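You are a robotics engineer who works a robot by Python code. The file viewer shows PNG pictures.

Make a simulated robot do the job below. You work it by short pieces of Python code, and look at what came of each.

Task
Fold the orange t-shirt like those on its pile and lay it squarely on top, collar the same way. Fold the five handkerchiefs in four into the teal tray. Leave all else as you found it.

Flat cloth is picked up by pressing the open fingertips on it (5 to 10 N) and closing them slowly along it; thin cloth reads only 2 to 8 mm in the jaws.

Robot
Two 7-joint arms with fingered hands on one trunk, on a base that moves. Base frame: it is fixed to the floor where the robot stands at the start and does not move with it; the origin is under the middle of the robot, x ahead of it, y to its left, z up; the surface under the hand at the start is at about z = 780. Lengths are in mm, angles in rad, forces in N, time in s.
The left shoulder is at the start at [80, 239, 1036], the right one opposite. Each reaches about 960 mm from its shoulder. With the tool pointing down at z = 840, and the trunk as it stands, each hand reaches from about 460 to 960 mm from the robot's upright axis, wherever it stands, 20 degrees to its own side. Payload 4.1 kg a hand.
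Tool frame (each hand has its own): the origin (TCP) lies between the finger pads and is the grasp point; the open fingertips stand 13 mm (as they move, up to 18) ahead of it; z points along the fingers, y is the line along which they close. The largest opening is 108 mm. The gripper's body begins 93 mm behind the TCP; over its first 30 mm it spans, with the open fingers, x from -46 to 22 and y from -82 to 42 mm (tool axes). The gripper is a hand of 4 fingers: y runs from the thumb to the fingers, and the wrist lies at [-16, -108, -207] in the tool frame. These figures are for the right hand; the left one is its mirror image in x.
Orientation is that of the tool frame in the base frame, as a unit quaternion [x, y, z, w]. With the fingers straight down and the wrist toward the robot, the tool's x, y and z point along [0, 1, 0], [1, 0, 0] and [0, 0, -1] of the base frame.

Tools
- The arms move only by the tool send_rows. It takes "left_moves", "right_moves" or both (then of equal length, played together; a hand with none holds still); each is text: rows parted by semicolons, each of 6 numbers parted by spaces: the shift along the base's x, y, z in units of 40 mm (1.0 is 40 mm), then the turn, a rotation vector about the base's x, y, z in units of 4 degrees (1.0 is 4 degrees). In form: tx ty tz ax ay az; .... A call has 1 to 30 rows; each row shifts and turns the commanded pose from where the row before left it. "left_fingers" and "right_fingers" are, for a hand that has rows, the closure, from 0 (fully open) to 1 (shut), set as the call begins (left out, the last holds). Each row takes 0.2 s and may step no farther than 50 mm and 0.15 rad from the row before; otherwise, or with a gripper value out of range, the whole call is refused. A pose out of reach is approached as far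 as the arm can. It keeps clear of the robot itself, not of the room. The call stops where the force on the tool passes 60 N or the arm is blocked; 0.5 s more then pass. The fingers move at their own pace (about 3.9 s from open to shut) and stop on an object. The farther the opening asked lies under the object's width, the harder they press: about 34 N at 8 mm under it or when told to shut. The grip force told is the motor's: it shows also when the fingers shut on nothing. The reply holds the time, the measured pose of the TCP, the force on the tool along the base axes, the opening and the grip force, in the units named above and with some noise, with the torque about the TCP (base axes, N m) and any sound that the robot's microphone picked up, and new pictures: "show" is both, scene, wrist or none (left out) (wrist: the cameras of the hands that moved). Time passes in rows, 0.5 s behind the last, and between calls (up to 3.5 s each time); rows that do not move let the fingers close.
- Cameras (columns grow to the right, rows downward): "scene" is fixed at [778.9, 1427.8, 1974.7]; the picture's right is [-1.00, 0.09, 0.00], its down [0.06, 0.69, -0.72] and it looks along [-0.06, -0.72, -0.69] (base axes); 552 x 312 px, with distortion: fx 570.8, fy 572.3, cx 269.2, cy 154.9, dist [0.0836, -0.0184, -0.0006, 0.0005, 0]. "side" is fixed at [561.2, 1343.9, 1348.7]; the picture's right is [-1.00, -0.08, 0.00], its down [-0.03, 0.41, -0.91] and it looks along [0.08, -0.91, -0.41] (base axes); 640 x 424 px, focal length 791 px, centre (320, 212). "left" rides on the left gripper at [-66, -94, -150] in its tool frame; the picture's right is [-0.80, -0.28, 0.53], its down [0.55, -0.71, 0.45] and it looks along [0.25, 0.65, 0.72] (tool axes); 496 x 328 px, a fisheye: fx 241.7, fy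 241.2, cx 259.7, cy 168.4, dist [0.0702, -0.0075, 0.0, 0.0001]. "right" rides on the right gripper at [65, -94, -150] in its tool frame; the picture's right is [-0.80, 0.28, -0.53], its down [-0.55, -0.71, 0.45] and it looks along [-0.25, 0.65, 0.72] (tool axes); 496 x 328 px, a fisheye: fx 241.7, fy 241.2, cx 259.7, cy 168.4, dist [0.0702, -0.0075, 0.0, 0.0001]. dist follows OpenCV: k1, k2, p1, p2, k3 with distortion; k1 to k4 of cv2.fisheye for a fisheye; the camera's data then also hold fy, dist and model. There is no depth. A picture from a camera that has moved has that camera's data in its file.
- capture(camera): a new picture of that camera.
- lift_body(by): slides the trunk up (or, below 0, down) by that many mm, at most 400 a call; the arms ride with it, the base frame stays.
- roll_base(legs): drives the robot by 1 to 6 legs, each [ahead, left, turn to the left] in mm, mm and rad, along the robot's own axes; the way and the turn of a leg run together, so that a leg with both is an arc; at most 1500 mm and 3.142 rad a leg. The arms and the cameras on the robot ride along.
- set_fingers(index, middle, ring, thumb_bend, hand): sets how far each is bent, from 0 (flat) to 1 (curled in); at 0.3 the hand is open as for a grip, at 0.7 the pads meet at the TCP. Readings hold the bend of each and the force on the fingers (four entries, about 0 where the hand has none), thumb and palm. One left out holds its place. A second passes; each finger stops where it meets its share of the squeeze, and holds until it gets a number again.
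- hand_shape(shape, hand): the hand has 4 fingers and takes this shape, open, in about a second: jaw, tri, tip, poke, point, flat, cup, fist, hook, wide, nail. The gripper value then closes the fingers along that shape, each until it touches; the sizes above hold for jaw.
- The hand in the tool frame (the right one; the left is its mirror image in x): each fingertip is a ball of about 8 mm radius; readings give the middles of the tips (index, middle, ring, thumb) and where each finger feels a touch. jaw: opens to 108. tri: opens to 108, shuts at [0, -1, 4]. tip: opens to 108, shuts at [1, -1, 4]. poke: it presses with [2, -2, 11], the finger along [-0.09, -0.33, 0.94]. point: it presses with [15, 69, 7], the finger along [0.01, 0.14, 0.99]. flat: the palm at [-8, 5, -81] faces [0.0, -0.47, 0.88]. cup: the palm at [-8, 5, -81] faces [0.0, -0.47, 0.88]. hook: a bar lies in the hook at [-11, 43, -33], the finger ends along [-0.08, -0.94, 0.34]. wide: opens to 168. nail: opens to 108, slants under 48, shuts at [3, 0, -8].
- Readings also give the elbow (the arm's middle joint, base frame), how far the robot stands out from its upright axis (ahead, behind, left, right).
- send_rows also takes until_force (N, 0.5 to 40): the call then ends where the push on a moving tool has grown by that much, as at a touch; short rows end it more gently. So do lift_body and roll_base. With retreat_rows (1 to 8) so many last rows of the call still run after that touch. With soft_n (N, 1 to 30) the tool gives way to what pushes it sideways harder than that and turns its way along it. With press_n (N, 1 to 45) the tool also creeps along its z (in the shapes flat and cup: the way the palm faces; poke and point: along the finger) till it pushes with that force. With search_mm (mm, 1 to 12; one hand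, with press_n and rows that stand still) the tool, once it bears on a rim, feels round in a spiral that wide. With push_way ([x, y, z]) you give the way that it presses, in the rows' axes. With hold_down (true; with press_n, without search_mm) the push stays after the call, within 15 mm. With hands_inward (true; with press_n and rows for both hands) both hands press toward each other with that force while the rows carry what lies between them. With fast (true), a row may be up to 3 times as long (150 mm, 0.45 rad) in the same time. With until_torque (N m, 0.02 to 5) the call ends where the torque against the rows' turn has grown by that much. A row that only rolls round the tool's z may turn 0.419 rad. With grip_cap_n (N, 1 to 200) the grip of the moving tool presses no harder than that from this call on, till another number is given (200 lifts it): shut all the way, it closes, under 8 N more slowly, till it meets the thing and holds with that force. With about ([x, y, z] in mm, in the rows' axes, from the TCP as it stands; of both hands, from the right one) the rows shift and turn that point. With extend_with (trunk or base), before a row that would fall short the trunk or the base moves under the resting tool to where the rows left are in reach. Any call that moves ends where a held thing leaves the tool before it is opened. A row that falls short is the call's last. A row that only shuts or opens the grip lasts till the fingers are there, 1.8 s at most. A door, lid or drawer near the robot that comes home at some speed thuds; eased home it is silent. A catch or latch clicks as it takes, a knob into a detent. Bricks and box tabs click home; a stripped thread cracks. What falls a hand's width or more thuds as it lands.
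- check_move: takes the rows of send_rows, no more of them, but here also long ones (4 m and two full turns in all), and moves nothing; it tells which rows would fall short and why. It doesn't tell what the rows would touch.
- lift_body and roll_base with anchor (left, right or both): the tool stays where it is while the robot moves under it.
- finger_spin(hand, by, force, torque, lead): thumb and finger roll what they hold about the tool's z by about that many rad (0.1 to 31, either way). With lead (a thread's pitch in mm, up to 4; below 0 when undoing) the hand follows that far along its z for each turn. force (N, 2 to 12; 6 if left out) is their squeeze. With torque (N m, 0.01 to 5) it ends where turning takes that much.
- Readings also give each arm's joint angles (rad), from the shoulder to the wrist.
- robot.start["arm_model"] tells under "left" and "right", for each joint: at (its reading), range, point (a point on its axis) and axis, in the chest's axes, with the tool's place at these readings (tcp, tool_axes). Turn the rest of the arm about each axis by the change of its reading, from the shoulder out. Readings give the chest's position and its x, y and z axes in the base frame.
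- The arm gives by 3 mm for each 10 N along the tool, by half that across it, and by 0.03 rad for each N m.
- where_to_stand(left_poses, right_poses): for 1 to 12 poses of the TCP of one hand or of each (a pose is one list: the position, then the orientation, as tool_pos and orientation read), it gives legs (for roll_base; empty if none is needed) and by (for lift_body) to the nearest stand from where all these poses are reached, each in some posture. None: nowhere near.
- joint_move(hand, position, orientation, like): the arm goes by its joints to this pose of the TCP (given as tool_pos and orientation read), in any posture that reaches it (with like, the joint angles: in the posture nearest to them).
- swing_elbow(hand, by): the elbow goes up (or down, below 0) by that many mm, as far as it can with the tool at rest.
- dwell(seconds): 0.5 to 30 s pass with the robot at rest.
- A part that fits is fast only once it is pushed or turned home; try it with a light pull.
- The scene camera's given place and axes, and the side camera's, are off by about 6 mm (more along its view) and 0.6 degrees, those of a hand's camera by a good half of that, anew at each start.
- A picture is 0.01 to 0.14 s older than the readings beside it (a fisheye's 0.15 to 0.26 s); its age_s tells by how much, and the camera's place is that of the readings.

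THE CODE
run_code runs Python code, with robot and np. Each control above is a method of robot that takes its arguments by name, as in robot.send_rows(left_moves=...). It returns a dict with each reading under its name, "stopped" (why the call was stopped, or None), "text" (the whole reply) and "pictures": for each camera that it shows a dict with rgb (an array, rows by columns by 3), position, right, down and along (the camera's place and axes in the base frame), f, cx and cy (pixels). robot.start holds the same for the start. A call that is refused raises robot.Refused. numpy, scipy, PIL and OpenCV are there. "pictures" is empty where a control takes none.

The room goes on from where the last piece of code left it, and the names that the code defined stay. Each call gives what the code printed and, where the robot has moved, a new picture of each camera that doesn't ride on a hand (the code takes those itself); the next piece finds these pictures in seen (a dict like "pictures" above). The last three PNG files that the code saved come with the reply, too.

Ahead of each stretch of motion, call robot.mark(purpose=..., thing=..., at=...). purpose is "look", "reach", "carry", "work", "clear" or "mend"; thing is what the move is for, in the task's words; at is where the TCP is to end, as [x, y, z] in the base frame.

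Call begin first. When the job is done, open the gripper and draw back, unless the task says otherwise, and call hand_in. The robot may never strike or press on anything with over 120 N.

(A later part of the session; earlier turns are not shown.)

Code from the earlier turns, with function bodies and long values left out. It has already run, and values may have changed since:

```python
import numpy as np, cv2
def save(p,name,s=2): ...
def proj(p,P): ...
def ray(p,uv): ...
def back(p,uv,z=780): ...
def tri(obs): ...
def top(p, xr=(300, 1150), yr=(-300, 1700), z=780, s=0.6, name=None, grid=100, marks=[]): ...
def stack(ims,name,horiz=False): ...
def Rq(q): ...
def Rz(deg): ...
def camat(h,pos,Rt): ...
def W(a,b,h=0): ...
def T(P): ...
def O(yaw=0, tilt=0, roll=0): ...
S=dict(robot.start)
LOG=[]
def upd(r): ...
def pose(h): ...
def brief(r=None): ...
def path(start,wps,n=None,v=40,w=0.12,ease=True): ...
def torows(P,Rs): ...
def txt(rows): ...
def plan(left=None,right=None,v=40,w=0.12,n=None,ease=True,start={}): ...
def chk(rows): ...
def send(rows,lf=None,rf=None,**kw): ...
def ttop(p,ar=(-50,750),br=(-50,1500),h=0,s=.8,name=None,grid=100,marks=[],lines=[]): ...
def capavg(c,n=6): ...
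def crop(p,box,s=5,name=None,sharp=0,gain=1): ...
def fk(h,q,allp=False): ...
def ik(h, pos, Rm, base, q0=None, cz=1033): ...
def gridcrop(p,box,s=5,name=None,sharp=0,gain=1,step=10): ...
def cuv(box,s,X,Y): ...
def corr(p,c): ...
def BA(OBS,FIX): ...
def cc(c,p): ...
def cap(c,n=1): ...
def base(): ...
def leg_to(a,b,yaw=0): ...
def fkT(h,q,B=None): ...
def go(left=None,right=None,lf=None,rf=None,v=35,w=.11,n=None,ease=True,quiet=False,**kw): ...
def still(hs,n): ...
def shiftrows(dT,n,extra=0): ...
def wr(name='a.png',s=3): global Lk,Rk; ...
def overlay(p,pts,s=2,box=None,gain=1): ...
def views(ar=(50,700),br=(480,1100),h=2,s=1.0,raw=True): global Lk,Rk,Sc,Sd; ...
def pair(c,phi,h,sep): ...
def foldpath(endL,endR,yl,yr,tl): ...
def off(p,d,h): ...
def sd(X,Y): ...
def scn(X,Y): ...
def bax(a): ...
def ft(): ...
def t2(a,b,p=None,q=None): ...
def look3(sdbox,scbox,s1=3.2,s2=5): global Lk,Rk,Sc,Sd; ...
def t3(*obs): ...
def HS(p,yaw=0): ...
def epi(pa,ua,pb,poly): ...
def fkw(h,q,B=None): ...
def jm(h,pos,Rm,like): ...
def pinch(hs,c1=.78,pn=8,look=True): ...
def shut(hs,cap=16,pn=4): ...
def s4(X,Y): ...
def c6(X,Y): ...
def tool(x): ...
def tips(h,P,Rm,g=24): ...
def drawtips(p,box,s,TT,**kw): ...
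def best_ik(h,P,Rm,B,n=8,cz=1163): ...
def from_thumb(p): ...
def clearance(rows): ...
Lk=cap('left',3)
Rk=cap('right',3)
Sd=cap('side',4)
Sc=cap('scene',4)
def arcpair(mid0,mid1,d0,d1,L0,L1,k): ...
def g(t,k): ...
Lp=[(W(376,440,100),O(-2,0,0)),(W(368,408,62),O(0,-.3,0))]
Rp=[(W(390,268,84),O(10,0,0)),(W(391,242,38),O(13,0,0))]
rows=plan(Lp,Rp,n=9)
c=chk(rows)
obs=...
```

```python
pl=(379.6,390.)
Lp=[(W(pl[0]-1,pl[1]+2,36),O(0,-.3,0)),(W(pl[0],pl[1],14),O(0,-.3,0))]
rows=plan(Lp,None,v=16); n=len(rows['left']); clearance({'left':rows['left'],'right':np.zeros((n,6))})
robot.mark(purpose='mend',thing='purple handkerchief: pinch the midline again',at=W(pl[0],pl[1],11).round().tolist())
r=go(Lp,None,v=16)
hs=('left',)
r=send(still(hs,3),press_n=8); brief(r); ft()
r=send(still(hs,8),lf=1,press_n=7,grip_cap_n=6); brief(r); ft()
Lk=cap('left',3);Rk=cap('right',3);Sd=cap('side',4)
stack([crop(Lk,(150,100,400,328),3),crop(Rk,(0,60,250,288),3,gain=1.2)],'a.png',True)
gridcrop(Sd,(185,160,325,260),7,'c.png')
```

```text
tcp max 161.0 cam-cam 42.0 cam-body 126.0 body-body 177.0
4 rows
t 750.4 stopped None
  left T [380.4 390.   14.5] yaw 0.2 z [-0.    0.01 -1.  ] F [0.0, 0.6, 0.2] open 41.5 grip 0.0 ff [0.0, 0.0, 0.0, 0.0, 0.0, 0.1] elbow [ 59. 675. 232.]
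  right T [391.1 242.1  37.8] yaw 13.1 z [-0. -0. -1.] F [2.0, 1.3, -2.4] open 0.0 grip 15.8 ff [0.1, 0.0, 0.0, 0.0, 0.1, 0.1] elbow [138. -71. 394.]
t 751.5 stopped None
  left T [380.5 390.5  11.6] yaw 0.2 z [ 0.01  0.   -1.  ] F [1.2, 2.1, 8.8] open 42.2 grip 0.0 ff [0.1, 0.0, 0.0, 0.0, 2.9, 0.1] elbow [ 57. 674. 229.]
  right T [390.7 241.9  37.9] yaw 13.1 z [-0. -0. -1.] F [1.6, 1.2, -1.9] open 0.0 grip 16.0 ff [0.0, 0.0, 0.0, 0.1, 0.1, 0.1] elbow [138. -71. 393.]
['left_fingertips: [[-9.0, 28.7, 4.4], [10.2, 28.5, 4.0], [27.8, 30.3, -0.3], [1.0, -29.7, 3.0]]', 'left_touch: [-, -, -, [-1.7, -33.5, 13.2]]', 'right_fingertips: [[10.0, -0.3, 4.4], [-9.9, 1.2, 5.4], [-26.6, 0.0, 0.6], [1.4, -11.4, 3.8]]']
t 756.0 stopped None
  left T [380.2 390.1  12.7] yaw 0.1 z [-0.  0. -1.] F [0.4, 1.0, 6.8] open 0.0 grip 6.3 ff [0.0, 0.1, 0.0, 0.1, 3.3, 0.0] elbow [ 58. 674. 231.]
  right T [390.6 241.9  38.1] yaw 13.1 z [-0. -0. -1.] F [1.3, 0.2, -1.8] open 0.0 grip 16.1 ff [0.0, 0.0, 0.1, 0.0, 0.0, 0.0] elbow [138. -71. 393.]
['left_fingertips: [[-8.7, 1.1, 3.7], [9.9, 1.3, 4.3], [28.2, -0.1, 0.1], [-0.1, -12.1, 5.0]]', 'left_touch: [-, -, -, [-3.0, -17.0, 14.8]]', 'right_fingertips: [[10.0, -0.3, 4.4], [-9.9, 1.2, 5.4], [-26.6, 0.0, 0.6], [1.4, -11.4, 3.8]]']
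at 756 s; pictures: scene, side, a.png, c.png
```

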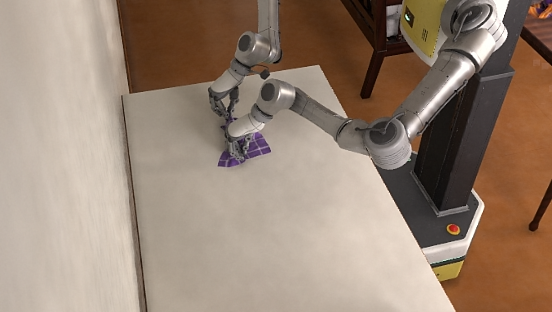

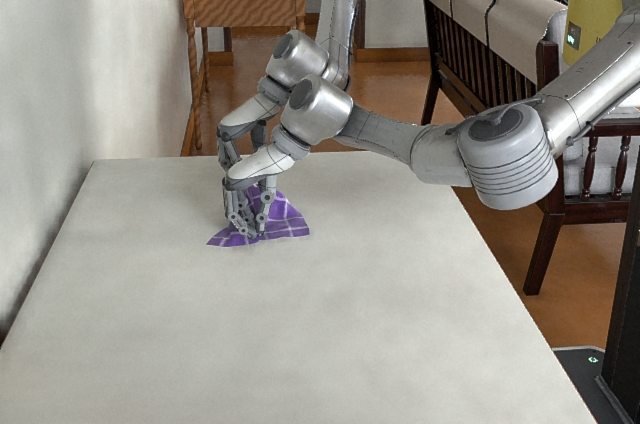

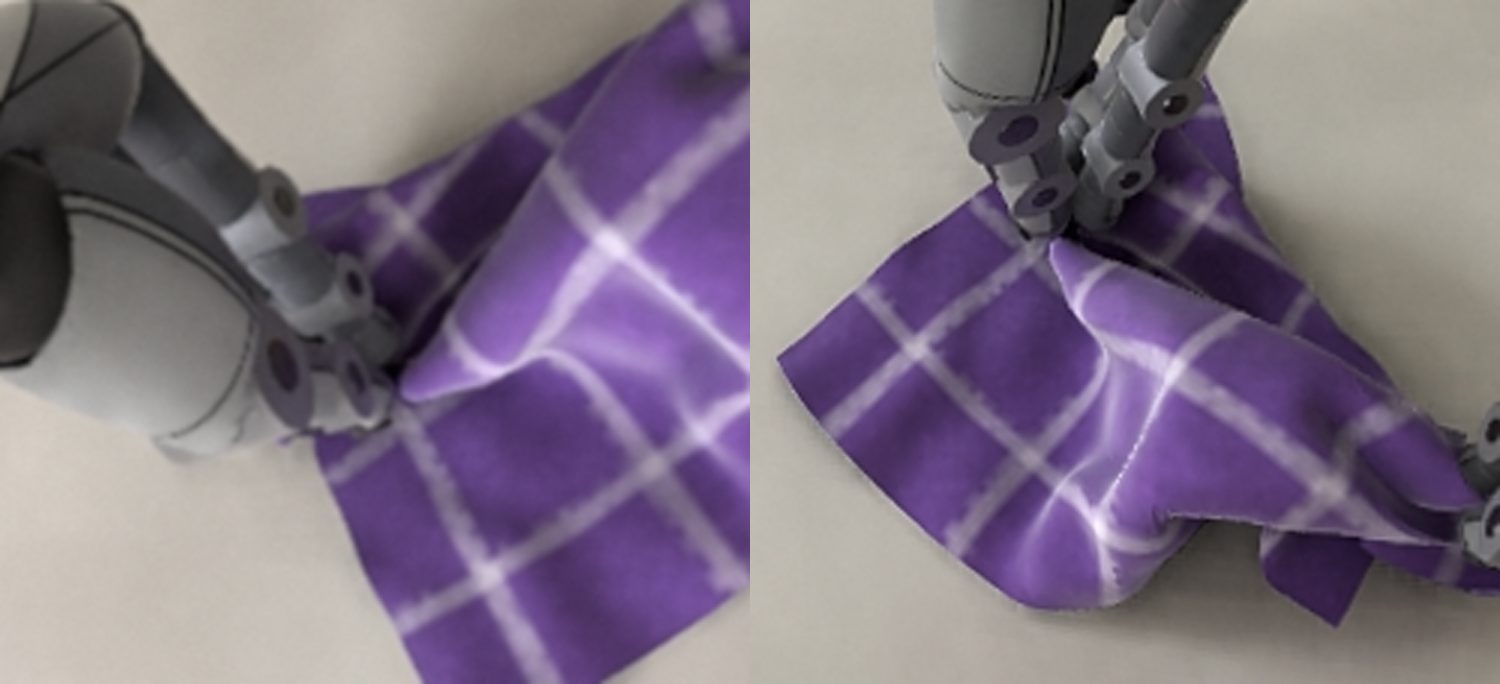

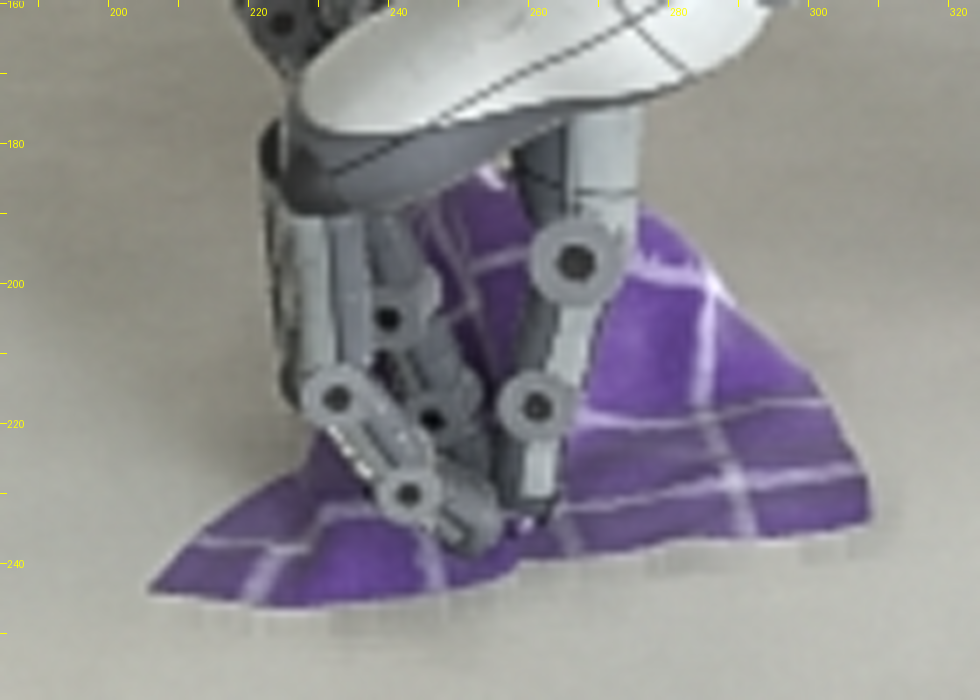

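```python
robot.mark(purpose='work',thing='purple handkerchief: first fold',at=W(388,238,122).round().tolist())
rows=plan([(W(380.3,391,34),O(-1,-.3,0)),(W(381,396,70),O(-2,0,0)),(W(382,400,122),O(-3,0,0))],[(W(391,236,50),O(12,0,0)),(W(389.5,236,76),O(10,0,0)),(W(388,236,122),O(7,0,0))],v=18)
rows={h:np.r_[np.zeros((2,6)),x] for h,x in rows.items()}
print(chk(rows).split('\n')[0]); clearance(rows)
r=send(rows,grip_cap_n=16); brief(r); ft()
look3((190,110,330,270),(195,85,295,185),4.5,7)
```

```text
every row is in reach
tcp max 164.0 cam-cam 48.0 cam-body 126.0 body-body 178.0
t 758.6 stopped None
  left T [381.5 400.9 117.2] yaw -2.8 z [-0.  0. -1.] F [0.4, 2.0, -2.0] open 0.0 grip 3.1 ff [0.1, 0.0, 0.0, 0.0, 0.0, 0.0] elbow [ 70. 696. 288.]
  right T [388.8 236.3 121.6] yaw 7.1 z [ 0.01  0.   -1.  ] F [1.1, 2.2, -0.2] open 0.0 grip 16.0 ff [0.0, 0.0, 0.0, 0.0, 0.1, 0.0] elbow [132. -80. 453.]
['left_fingertips: [[-8.4, 1.6, 4.5], [9.6, 2.4, 4.3], [28.0, 4.3, -0.1], [-0.8, -7.6, 3.3]]', 'right_fingertips: [[10.0, -0.3, 4.4], [-9.9, 1.2, 5.4], [-26.6, 0.0, 0.6], [1.4, -11.4, 3.8]]']
at 759 s; pictures: scene, side, a.png, c.png
```

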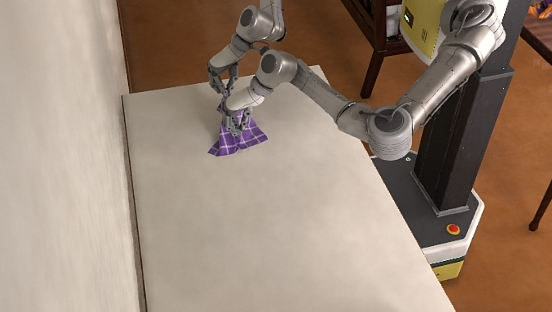

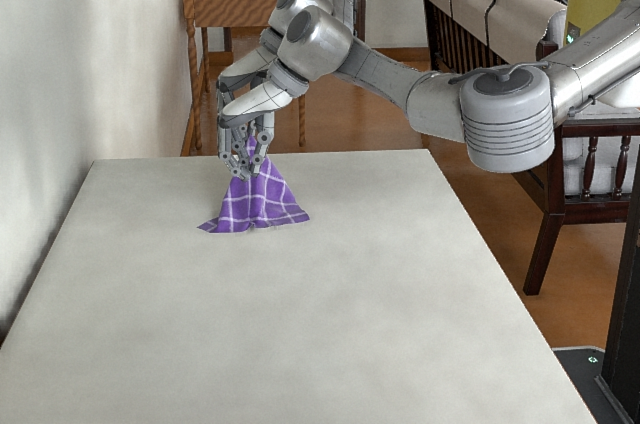

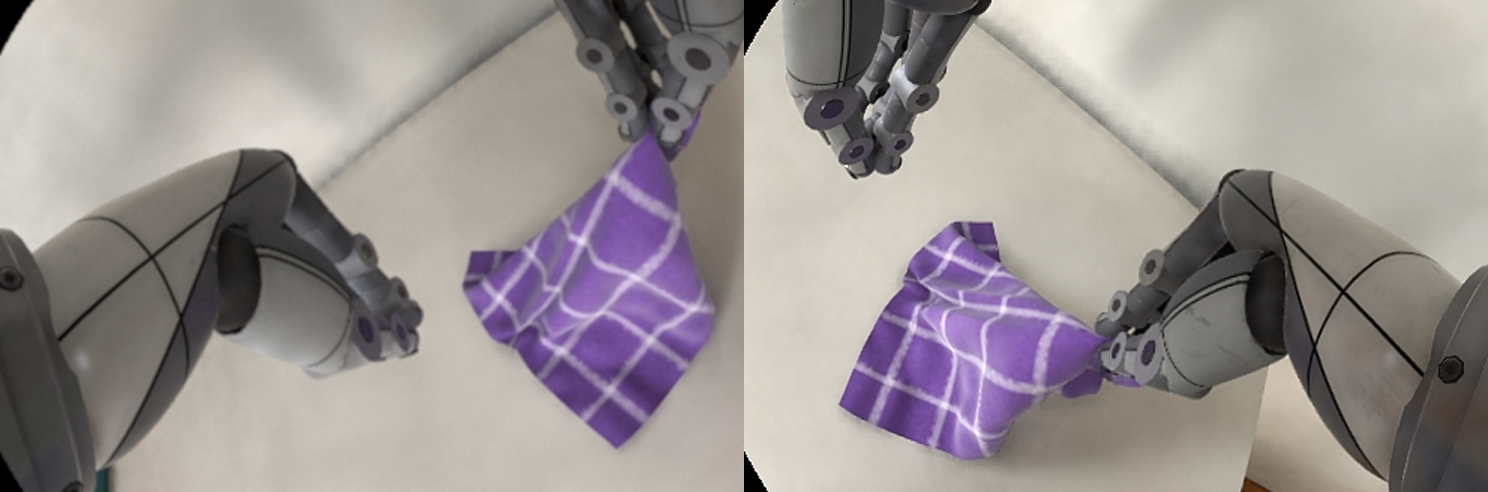

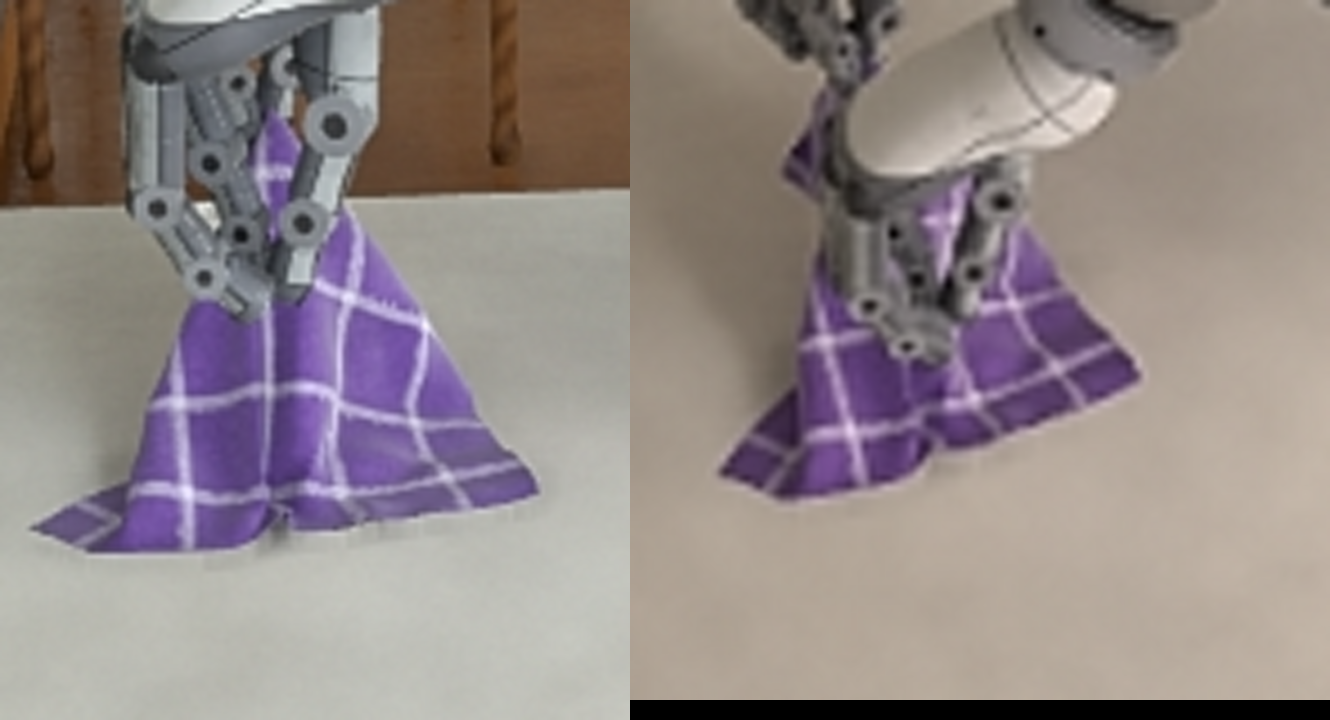

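```python
Lk=cap('left',5);Rk=cap('right',5);Sd=cap('side',8);Sc=cap('scene',8)
stack([gridcrop(Lk,(300,150,430,290),6,sharp=.5),gridcrop(Rk,(55,135,195,290),5.5,gain=1.2,sharp=.5)],'a.png',True)
stack([gridcrop(Sd,(195,180,315,245),7,sharp=.6),gridcrop(Sc,(204,120,274,162),10,sharp=.6)],'c.png',True)
```

```text
at 762 s; pictures: a.png, c.png
```

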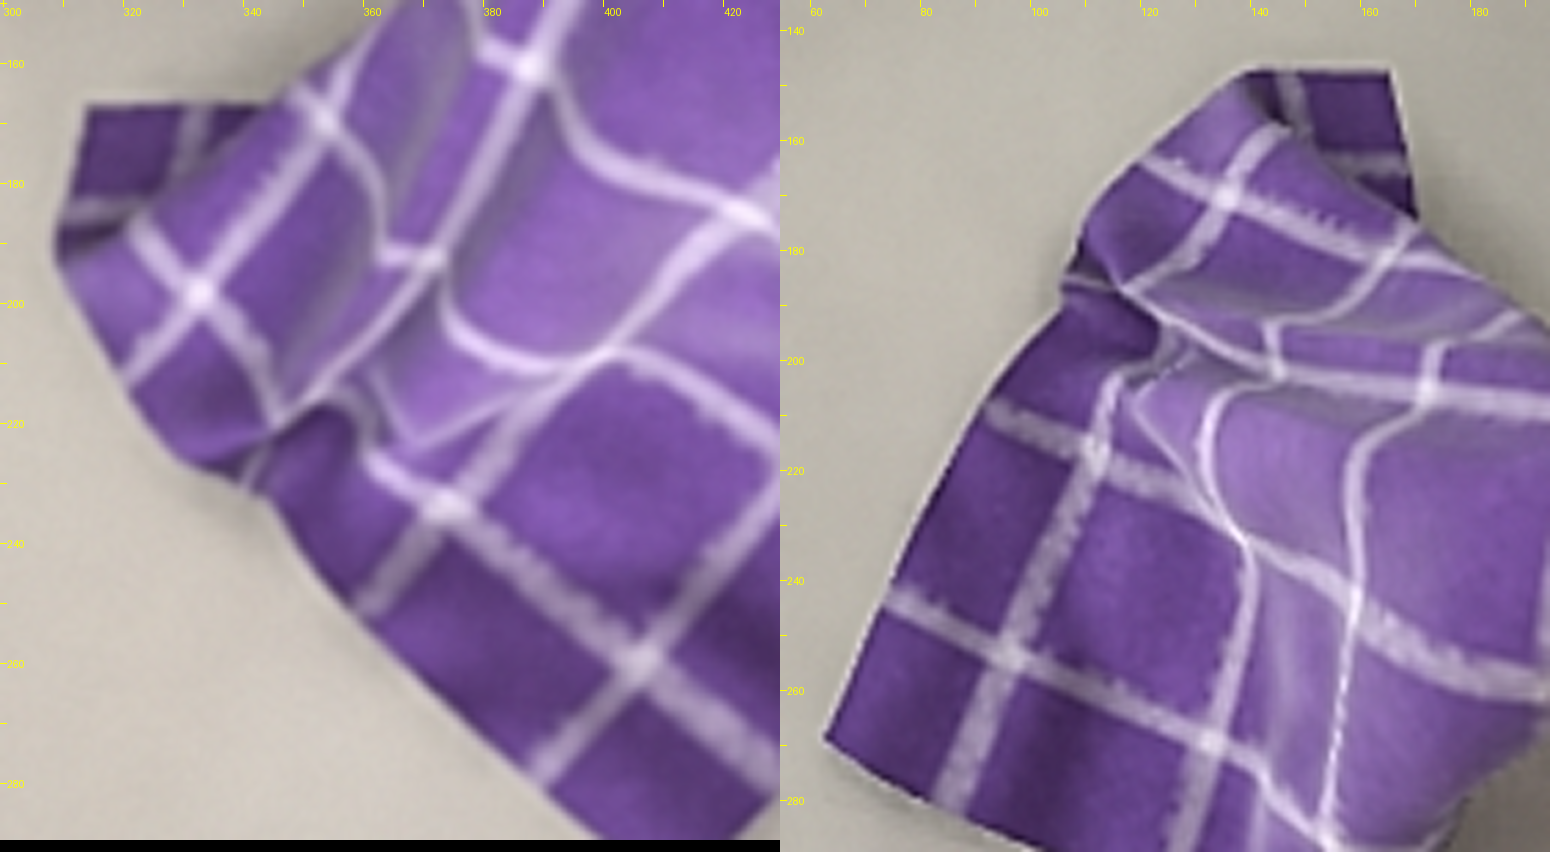

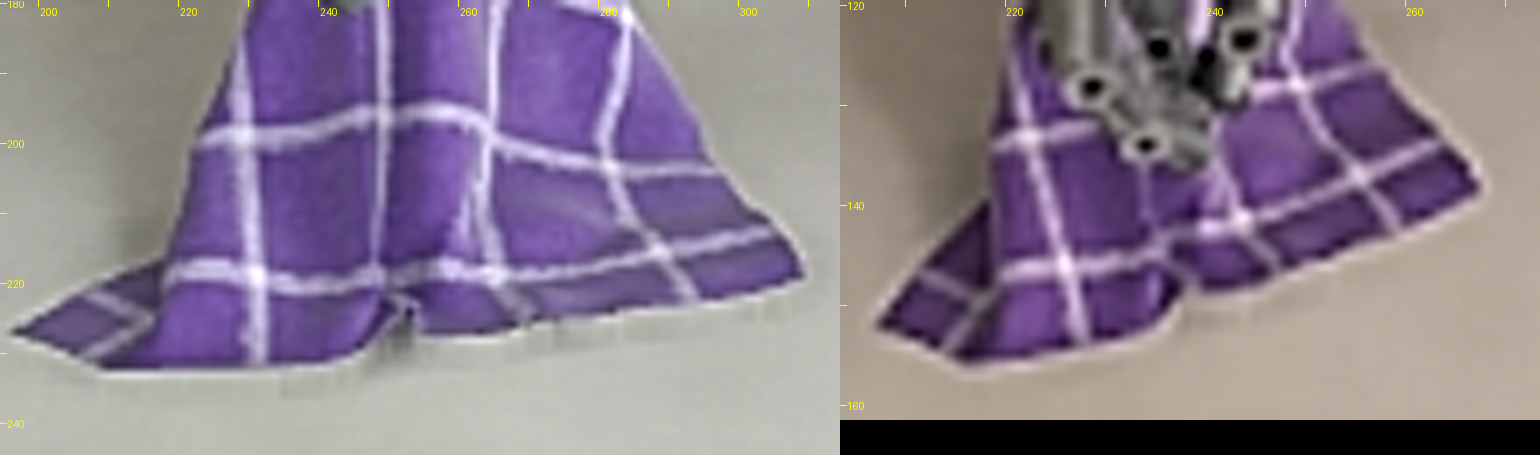

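```python
obs={'mid edge':[(340.5,230),(106,186),(252,222.5),(237,148)],
'mid kink':[(346,221),(117,187),(249,220),None],
'mid x1':[(353,213),(127,194),(248,219),(234.5,144.3)],
'mid x2':[(371,192.5),(145,201),(249,195.7),None],
'mid x3':[(387.5,160.5),(172,205),None,None],
'near1 edge':[(360,251),(92,208.5),(269,225),(245.5,146.5)],
'near1 x1':[(374,234),(112,217.5),(264.7,218.7),(242.5,141.7)],
'near1 x2':[(400,209),(139,232.5),(264.3,199.3),None],
'near ridge tip':[(368,224),(118,206),None,None],
'near valley':[(361,226),(116,203),None,None],
'far1 edge':[(321,213),(120.5,163.5),(231,231.7),(227,153.5)],
'far1 x1':[(332.5,198),(136,170),(231,218.7),(225.5,146)],
'far1 x2':[(353.5,169.5),(164,181),(229,199),(222,133)],
'far edge knee':[(329,226),(109,176),(244,231),(234,151.5)],
'FL':[(313.5,167),(165,147.5),(195.5,227),(206.7,152)],
'NL':[(411.5,298),(62.5,269),(309.5,219),(267.7,138.3)]}
for k,v in obs.items():
    print(k,t3(*[(p,u) for p,u in zip((Lk,Rk,Sd,Sc),v) if u is not None]))
```

```text
mid edge ([377.8, 365.4, 9.0], [0.3, 2.8, 1.5, 3.2])
mid kink ([382.1, 355.4, 10.8], [0.6, 0.6, 0.1])
mid x1 ([384.9, 343.9, 6.8], [1.8, 0.7, 1.1, 1.5])
mid x2 ([380.6, 318.5, 39.0], [0.6, 0.8, 0.3])
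mid x3 ([378.5, 294.7, 77.4], [0.6, 0.6])
near1 edge ([349.7, 360.0, 2.0], [1.2, 2.7, 0.5, 3.9])
near1 x1 ([355.8, 337.8, 3.5], [0.6, 1.7, 0.4, 2.1])
near1 x2 ([354.9, 304.3, 25.2], [0.3, 0.4, 0.2])
near ridge tip ([361.2, 337.5, 27.0], [0.4, 0.4])
near valley ([367.5, 344.3, 11.6], [0.4, 0.4])
far1 edge ([412.1, 375.2, 0.5], [0.5, 1.7, 0.6, 2.2])
far1 x1 ([412.5, 353.6, 13.4], [0.5, 0.9, 0.6, 1.0])
far1 x2 ([414.8, 317.7, 34.2], [0.8, 1.7, 0.3, 1.1])
far edge knee ([390.9, 374.0, 1.4], [1.1, 2.0, 1.5, 2.4])
FL ([471.1, 352.1, 0.5], [0.8, 1.2, 0.4, 0.6])
NL ([280.2, 341.7, 2.7], [1.4, 1.2, 0.7, 0.8])
at 762 s; pictures: none, as the robot has not moved
```

```python
pl=(378.,345.)
Lp=[(W(380,385,80),O(0,0,0)),(W(378,352,42),O(5,-.3,0)),(W(pl[0],pl[1],14),O(6,-.3,0))]
Rp=[(W(388.8,236.3,121.6),O(17,0,0))]
rows=plan(Lp,Rp,v=18); c=chk(rows); print(len(rows['left']),c.split('\n')[0]); clearance(rows)
```

```text
8 every row is in reach
tcp max 163.0 cam-cam 50.0 cam-body 87.0 body-body 164.0
at 765 s; pictures: scene, side
```

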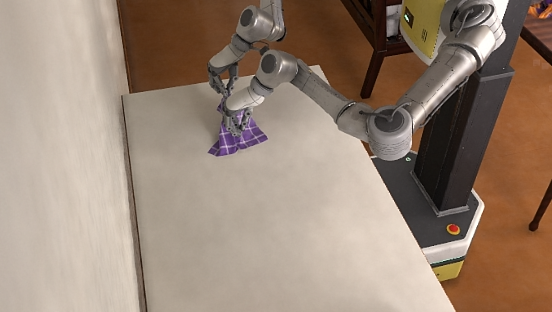

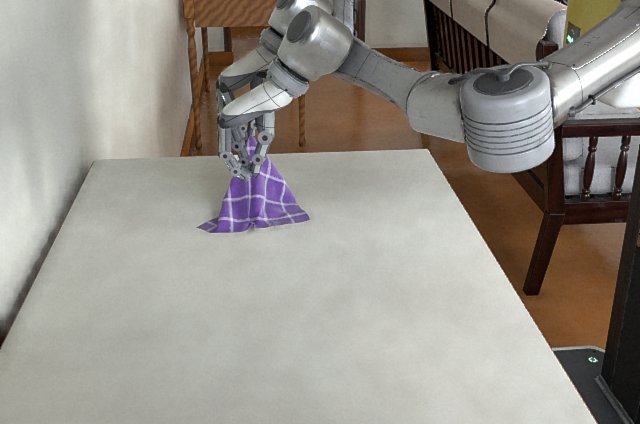

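```python
Rp=[(W(388.8,236.3,121.6),O(14,0,10))]
rows=plan(Lp,Rp,v=16); c=chk(rows); print(len(rows['left']),c.split('\n')[0]); clearance(rows)
robot.mark(purpose='mend',thing='purple handkerchief: smooth the midline for a new pinch',at=W(pl[0],pl[1],11).round().tolist())
r=send(rows,lf=.6); brief(r)
hs=('left',)
r=send(still(hs,2),press_n=6); brief(r); ft()
r=send(still(hs,3),lf=.32,press_n=6); brief(r); ft()
Lk=cap('left',3);Rk=cap('right',3);Sd=cap('side',4)
stack([gridcrop(Lk,(150,100,400,328),3),gridcrop(Rk,(0,90,280,328),3,gain=1.2)],'a.png',True)
gridcrop(Sd,(185,150,325,250),7,'c.png')
```

```text
9 every row is in reach
tcp max 163.0 cam-cam 52.0 cam-body 105.0 body-body 175.0
t 772.0 stopped None
  left T [378.2 344.4  14.8] yaw 5.6 z [-0.01  0.   -1.  ] F [-0.3, 0.9, -0.2] open 43.8 grip 0.1 ff [0.0, 0.0, 0.0, 0.0, 0.0, 0.0] elbow [ 75. 632. 222.]
  right T [387.9 236.8 122.1] yaw 13.7 z [-0.05  0.17 -0.98] F [3.2, 1.8, -1.2] open 0.0 grip 16.1 ff [0.0, 0.0, 0.0, 0.1, 0.0, 0.1] elbow [ 122. -116.  439.]
t 772.9 stopped None
  left T [378.7 344.9  11.5] yaw 5.6 z [-0. -0. -1.] F [-0.3, 0.8, 4.9] open 43.8 grip 0.0 ff [0.1, 0.0, 0.1, 0.0, 0.0, 0.1] elbow [ 74. 633. 220.]
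  right T [387.7 236.6 122.4] yaw 13.7 z [-0.05  0.17 -0.98] F [3.6, 2.2, -1.7] open 0.0 grip 15.8 ff [0.0, 0.0, 0.1, 0.0, 0.1, 0.1] elbow [ 122. -116.  439.]
['left_fingertips: [[-8.0, 29.3, 4.1], [9.7, 28.6, 4.1], [27.9, 29.9, -0.2], [2.4, -29.7, 2.8]]', 'right_fingertips: [[10.0, -0.3, 4.4], [-9.9, 1.2, 5.4], [-26.6, 0.0, 0.6], [1.4, -11.4, 3.8]]']
t 774.8 stopped None
  left T [379.1 344.7  11.2] yaw 5.7 z [ 0.01 -0.   -1.  ] F [1.4, 0.9, 5.4] open 43.5 grip 2.0 ff [0.0, 0.1, 0.1, 0.0, 0.1, 0.0] elbow [ 73. 633. 218.]
  right T [387.7 236.7 122.4] yaw 13.7 z [-0.05  0.17 -0.98] F [2.9, 1.5, -1.0] open 0.0 grip 15.8 ff [0.0, 0.0, 0.0, 0.0, 0.1, 0.0] elbow [ 122. -116.  439.]
['left_fingertips: [[-8.0, 29.3, 4.1], [10.6, 29.6, 3.6], [28.1, 25.5, 0.2], [2.4, -26.0, 2.4]]', 'right_fingertips: [[10.0, -0.3, 4.4], [-9.9, 1.2, 5.4], [-26.6, 0.0, 0.6], [1.4, -11.4, 3.8]]']
at 775 s; pictures: scene, side, a.png, c.png
```

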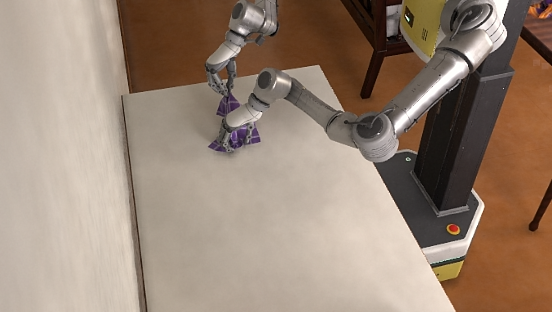

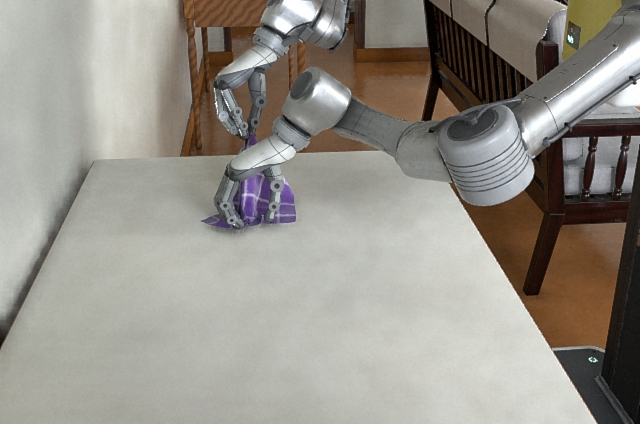

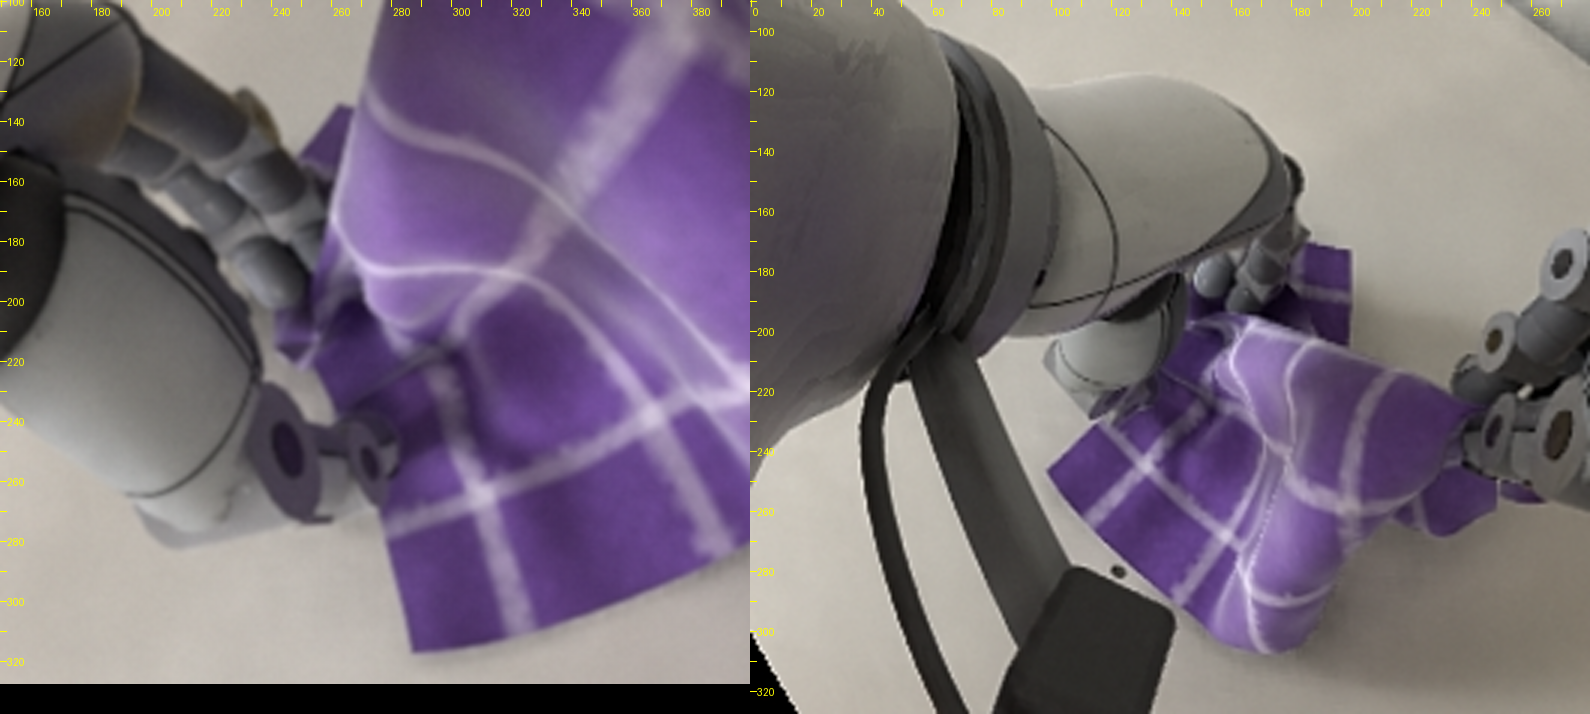

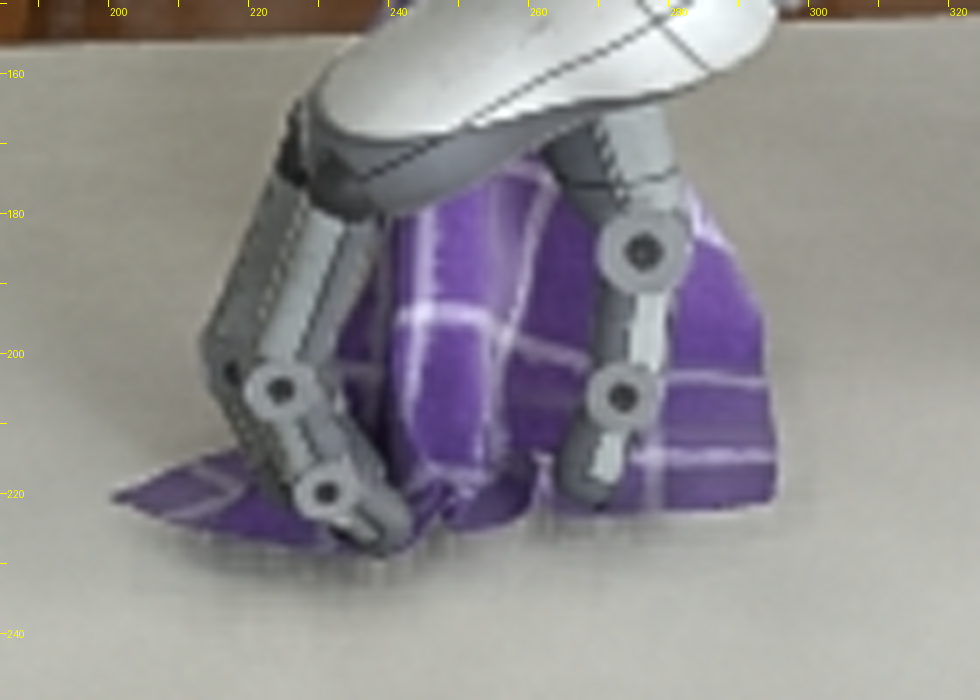

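```python
for t in LOG[-3:]:
    print('\n'.join(l for l in t.split('\n') if not l.startswith(('right','chest','stands','trunk','robot x'))),'\n')
```

```text
t: 772.0
left_tool_pos: [772.5, 147.7, 796.8]
left_orientation: [0.607, 0.794, -0.002, -0.002]
left_wrist_force: [-0.3, 0.9, -0.2]
left_wrist_torque: [-0.18, -0.11, -0.04]
left_opening: 43.8
left_grasp_force: 0.1
left_shape: jaw
left_bend: [0.54, 0.54, 0.54, 0.54]
left_finger forces: [0.0, 0.0, 0.0, 0.0, 0.0, 0.0]
left_fingertips: [[-8.0, 29.3, 4.1], [9.7, 28.6, 4.1], [27.9, 29.9, -0.2], [2.4, -29.7, 2.8]]
left_joint angles: [0.979, 0.581, -1.194, 1.676, 0.48, -1.367, 1.405]
left_elbow: [425.0, 381.0, 1004.0]
left joints allow a turn about the tool's z of: [2.443, -0.873] 

t: 772.9
left_tool_pos: [772.9, 148.2, 793.5]
left_orientation: [0.607, 0.794, -0.001, 0.0]
left_wrist_force: [-0.3, 0.8, 4.9]
left_mean force: [-0.16, 0.84, 2.36]
left_wrist_torque: [-0.4, -0.18, -0.19]
left_opening: 43.8
left_grasp_force: 0.0
left_shape: jaw
left_bend: [0.54, 0.54, 0.54, 0.54]
left_finger forces: [0.1, 0.0, 0.1, 0.0, 0.0, 0.1]
left_fingertips: [[-8.0, 29.3, 4.1], [9.7, 28.6, 4.1], [27.9, 29.9, -0.2], [2.4, -29.7, 2.8]]
left_joint angles: [0.974, 0.579, -1.196, 1.669, 0.469, -1.356, 1.405]
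left_elbow: [424.0, 381.0, 1002.0]
left joints allow a turn about the tool's z of: [2.269, -0.873] 

t: 774.8
left_tool_pos: [773.3, 148.1, 793.2]
left_orientation: [0.607, 0.795, 0.002, 0.003]
left_wrist_force: [1.4, 0.9, 5.4]
left_mean force: [1.01, 0.37, 5.7]
left_wrist_torque: [-0.29, -0.25, 0.01]
left_opening: 43.5
left_grasp_force: 2.0
left_shape: jaw
left_bend: [0.54, 0.54, 0.58, 0.55]
left_finger forces: [0.0, 0.1, 0.1, 0.0, 0.1, 0.0]
left_fingertips: [[-8.0, 29.3, 4.1], [10.6, 29.6, 3.6], [28.1, 25.5, 0.2], [2.4, -26.0, 2.4]]
left_joint angles: [0.97, 0.579, -1.196, 1.669, 0.457, -1.354, 1.41]
left_elbow: [423.0, 381.0, 1000.0]
left joints allow a turn about the tool's z of: [2.269, -0.873]
at 775 s; pictures: none, as the robot has not moved
```

```python
Lk=cap('left',4);Rk=cap('right',4);Sd=cap('side',6);Sc=cap('scene',6)
P,Rm=pose('left'); TT=[P+Rm@np.array(t) for t in S['left_fingertips']]
stack([drawtips(Lk,(200,120,400,328),4,TT,gain=1.2),drawtips(Rk,(85,160,255,320),5,TT,gain=1.2)],'a.png',True)
stack([drawtips(Sd,(195,165,305,240),8,TT,sharp=.5),drawtips(Sc,(200,90,270,162),8,TT,sharp=.5)],'c.png',True)
r=robot.capture(camera='left'); print(r['text'],r['taken'])
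```

```text
taken
at 775 s; pictures: a.png, c.png
```

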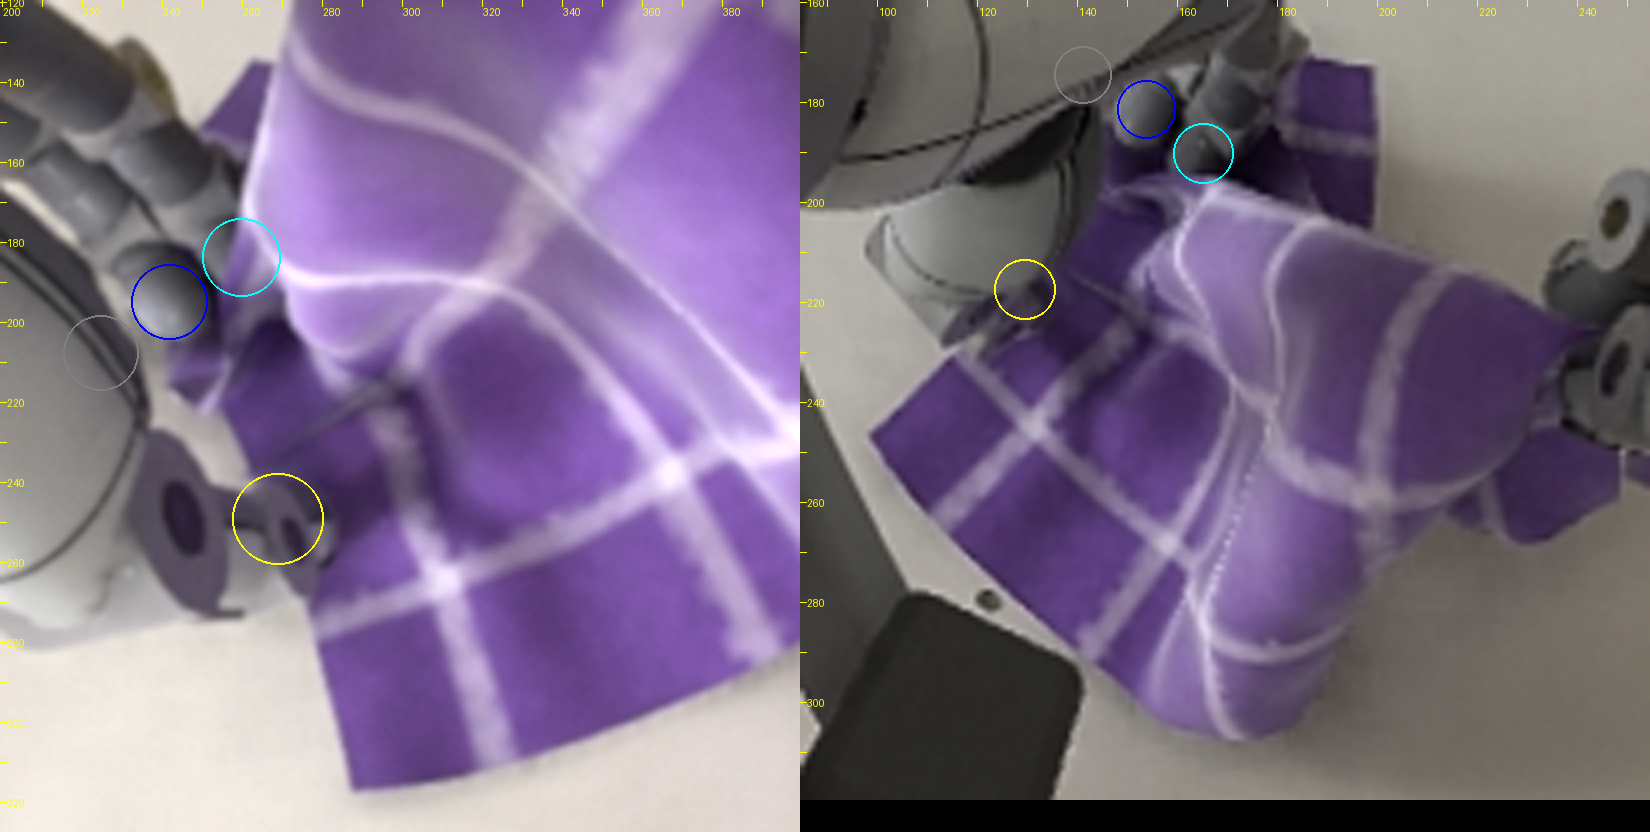

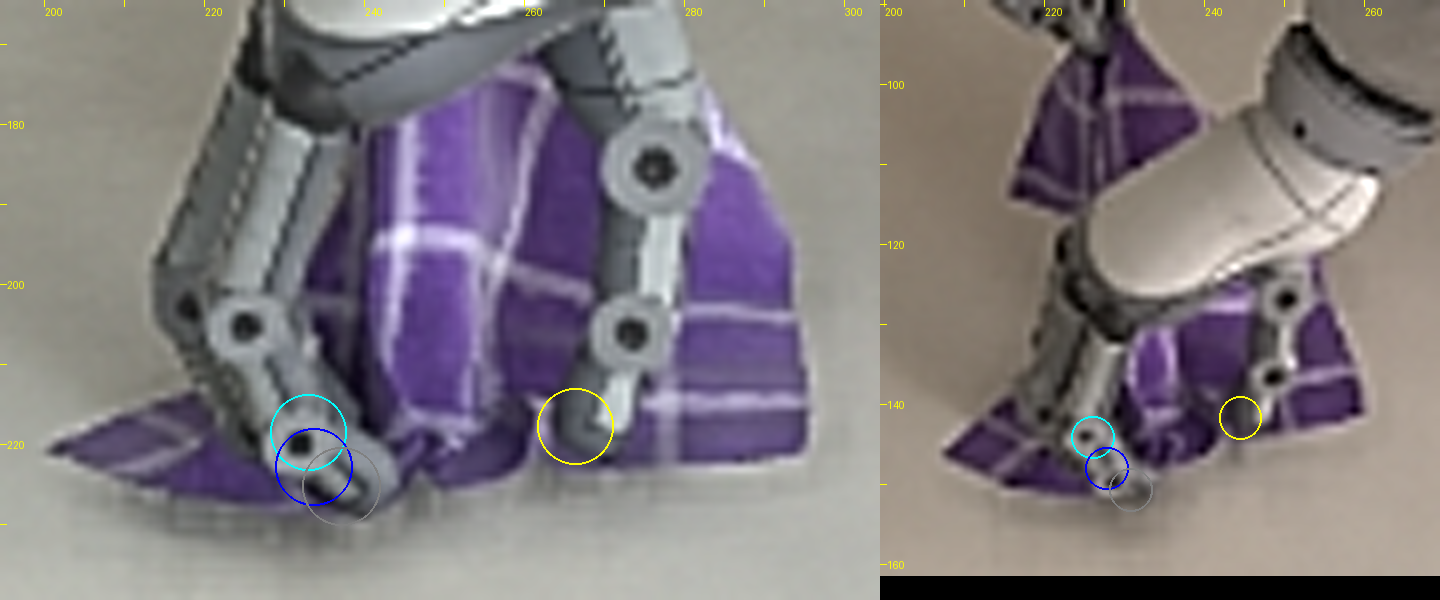

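```python
Lk=cap('left',6);Rk=cap('right',6);Sd=cap('side',10);Sc=cap('scene',10)
gridcrop(Lk,(225,0,470,260),4.5,'a.png',gain=1.15,sharp=.4)
gridcrop(Rk,(130,170,250,285),9,'b.png',gain=1.2,sharp=.4)
stack([gridcrop(Sd,(220,160,300,232),11,sharp=.6),gridcrop(Sc,(215,115,262,155),15,sharp=.6)],'c.png',True)
```

```text
at 775 s; pictures: a.png, b.png, c.png
```

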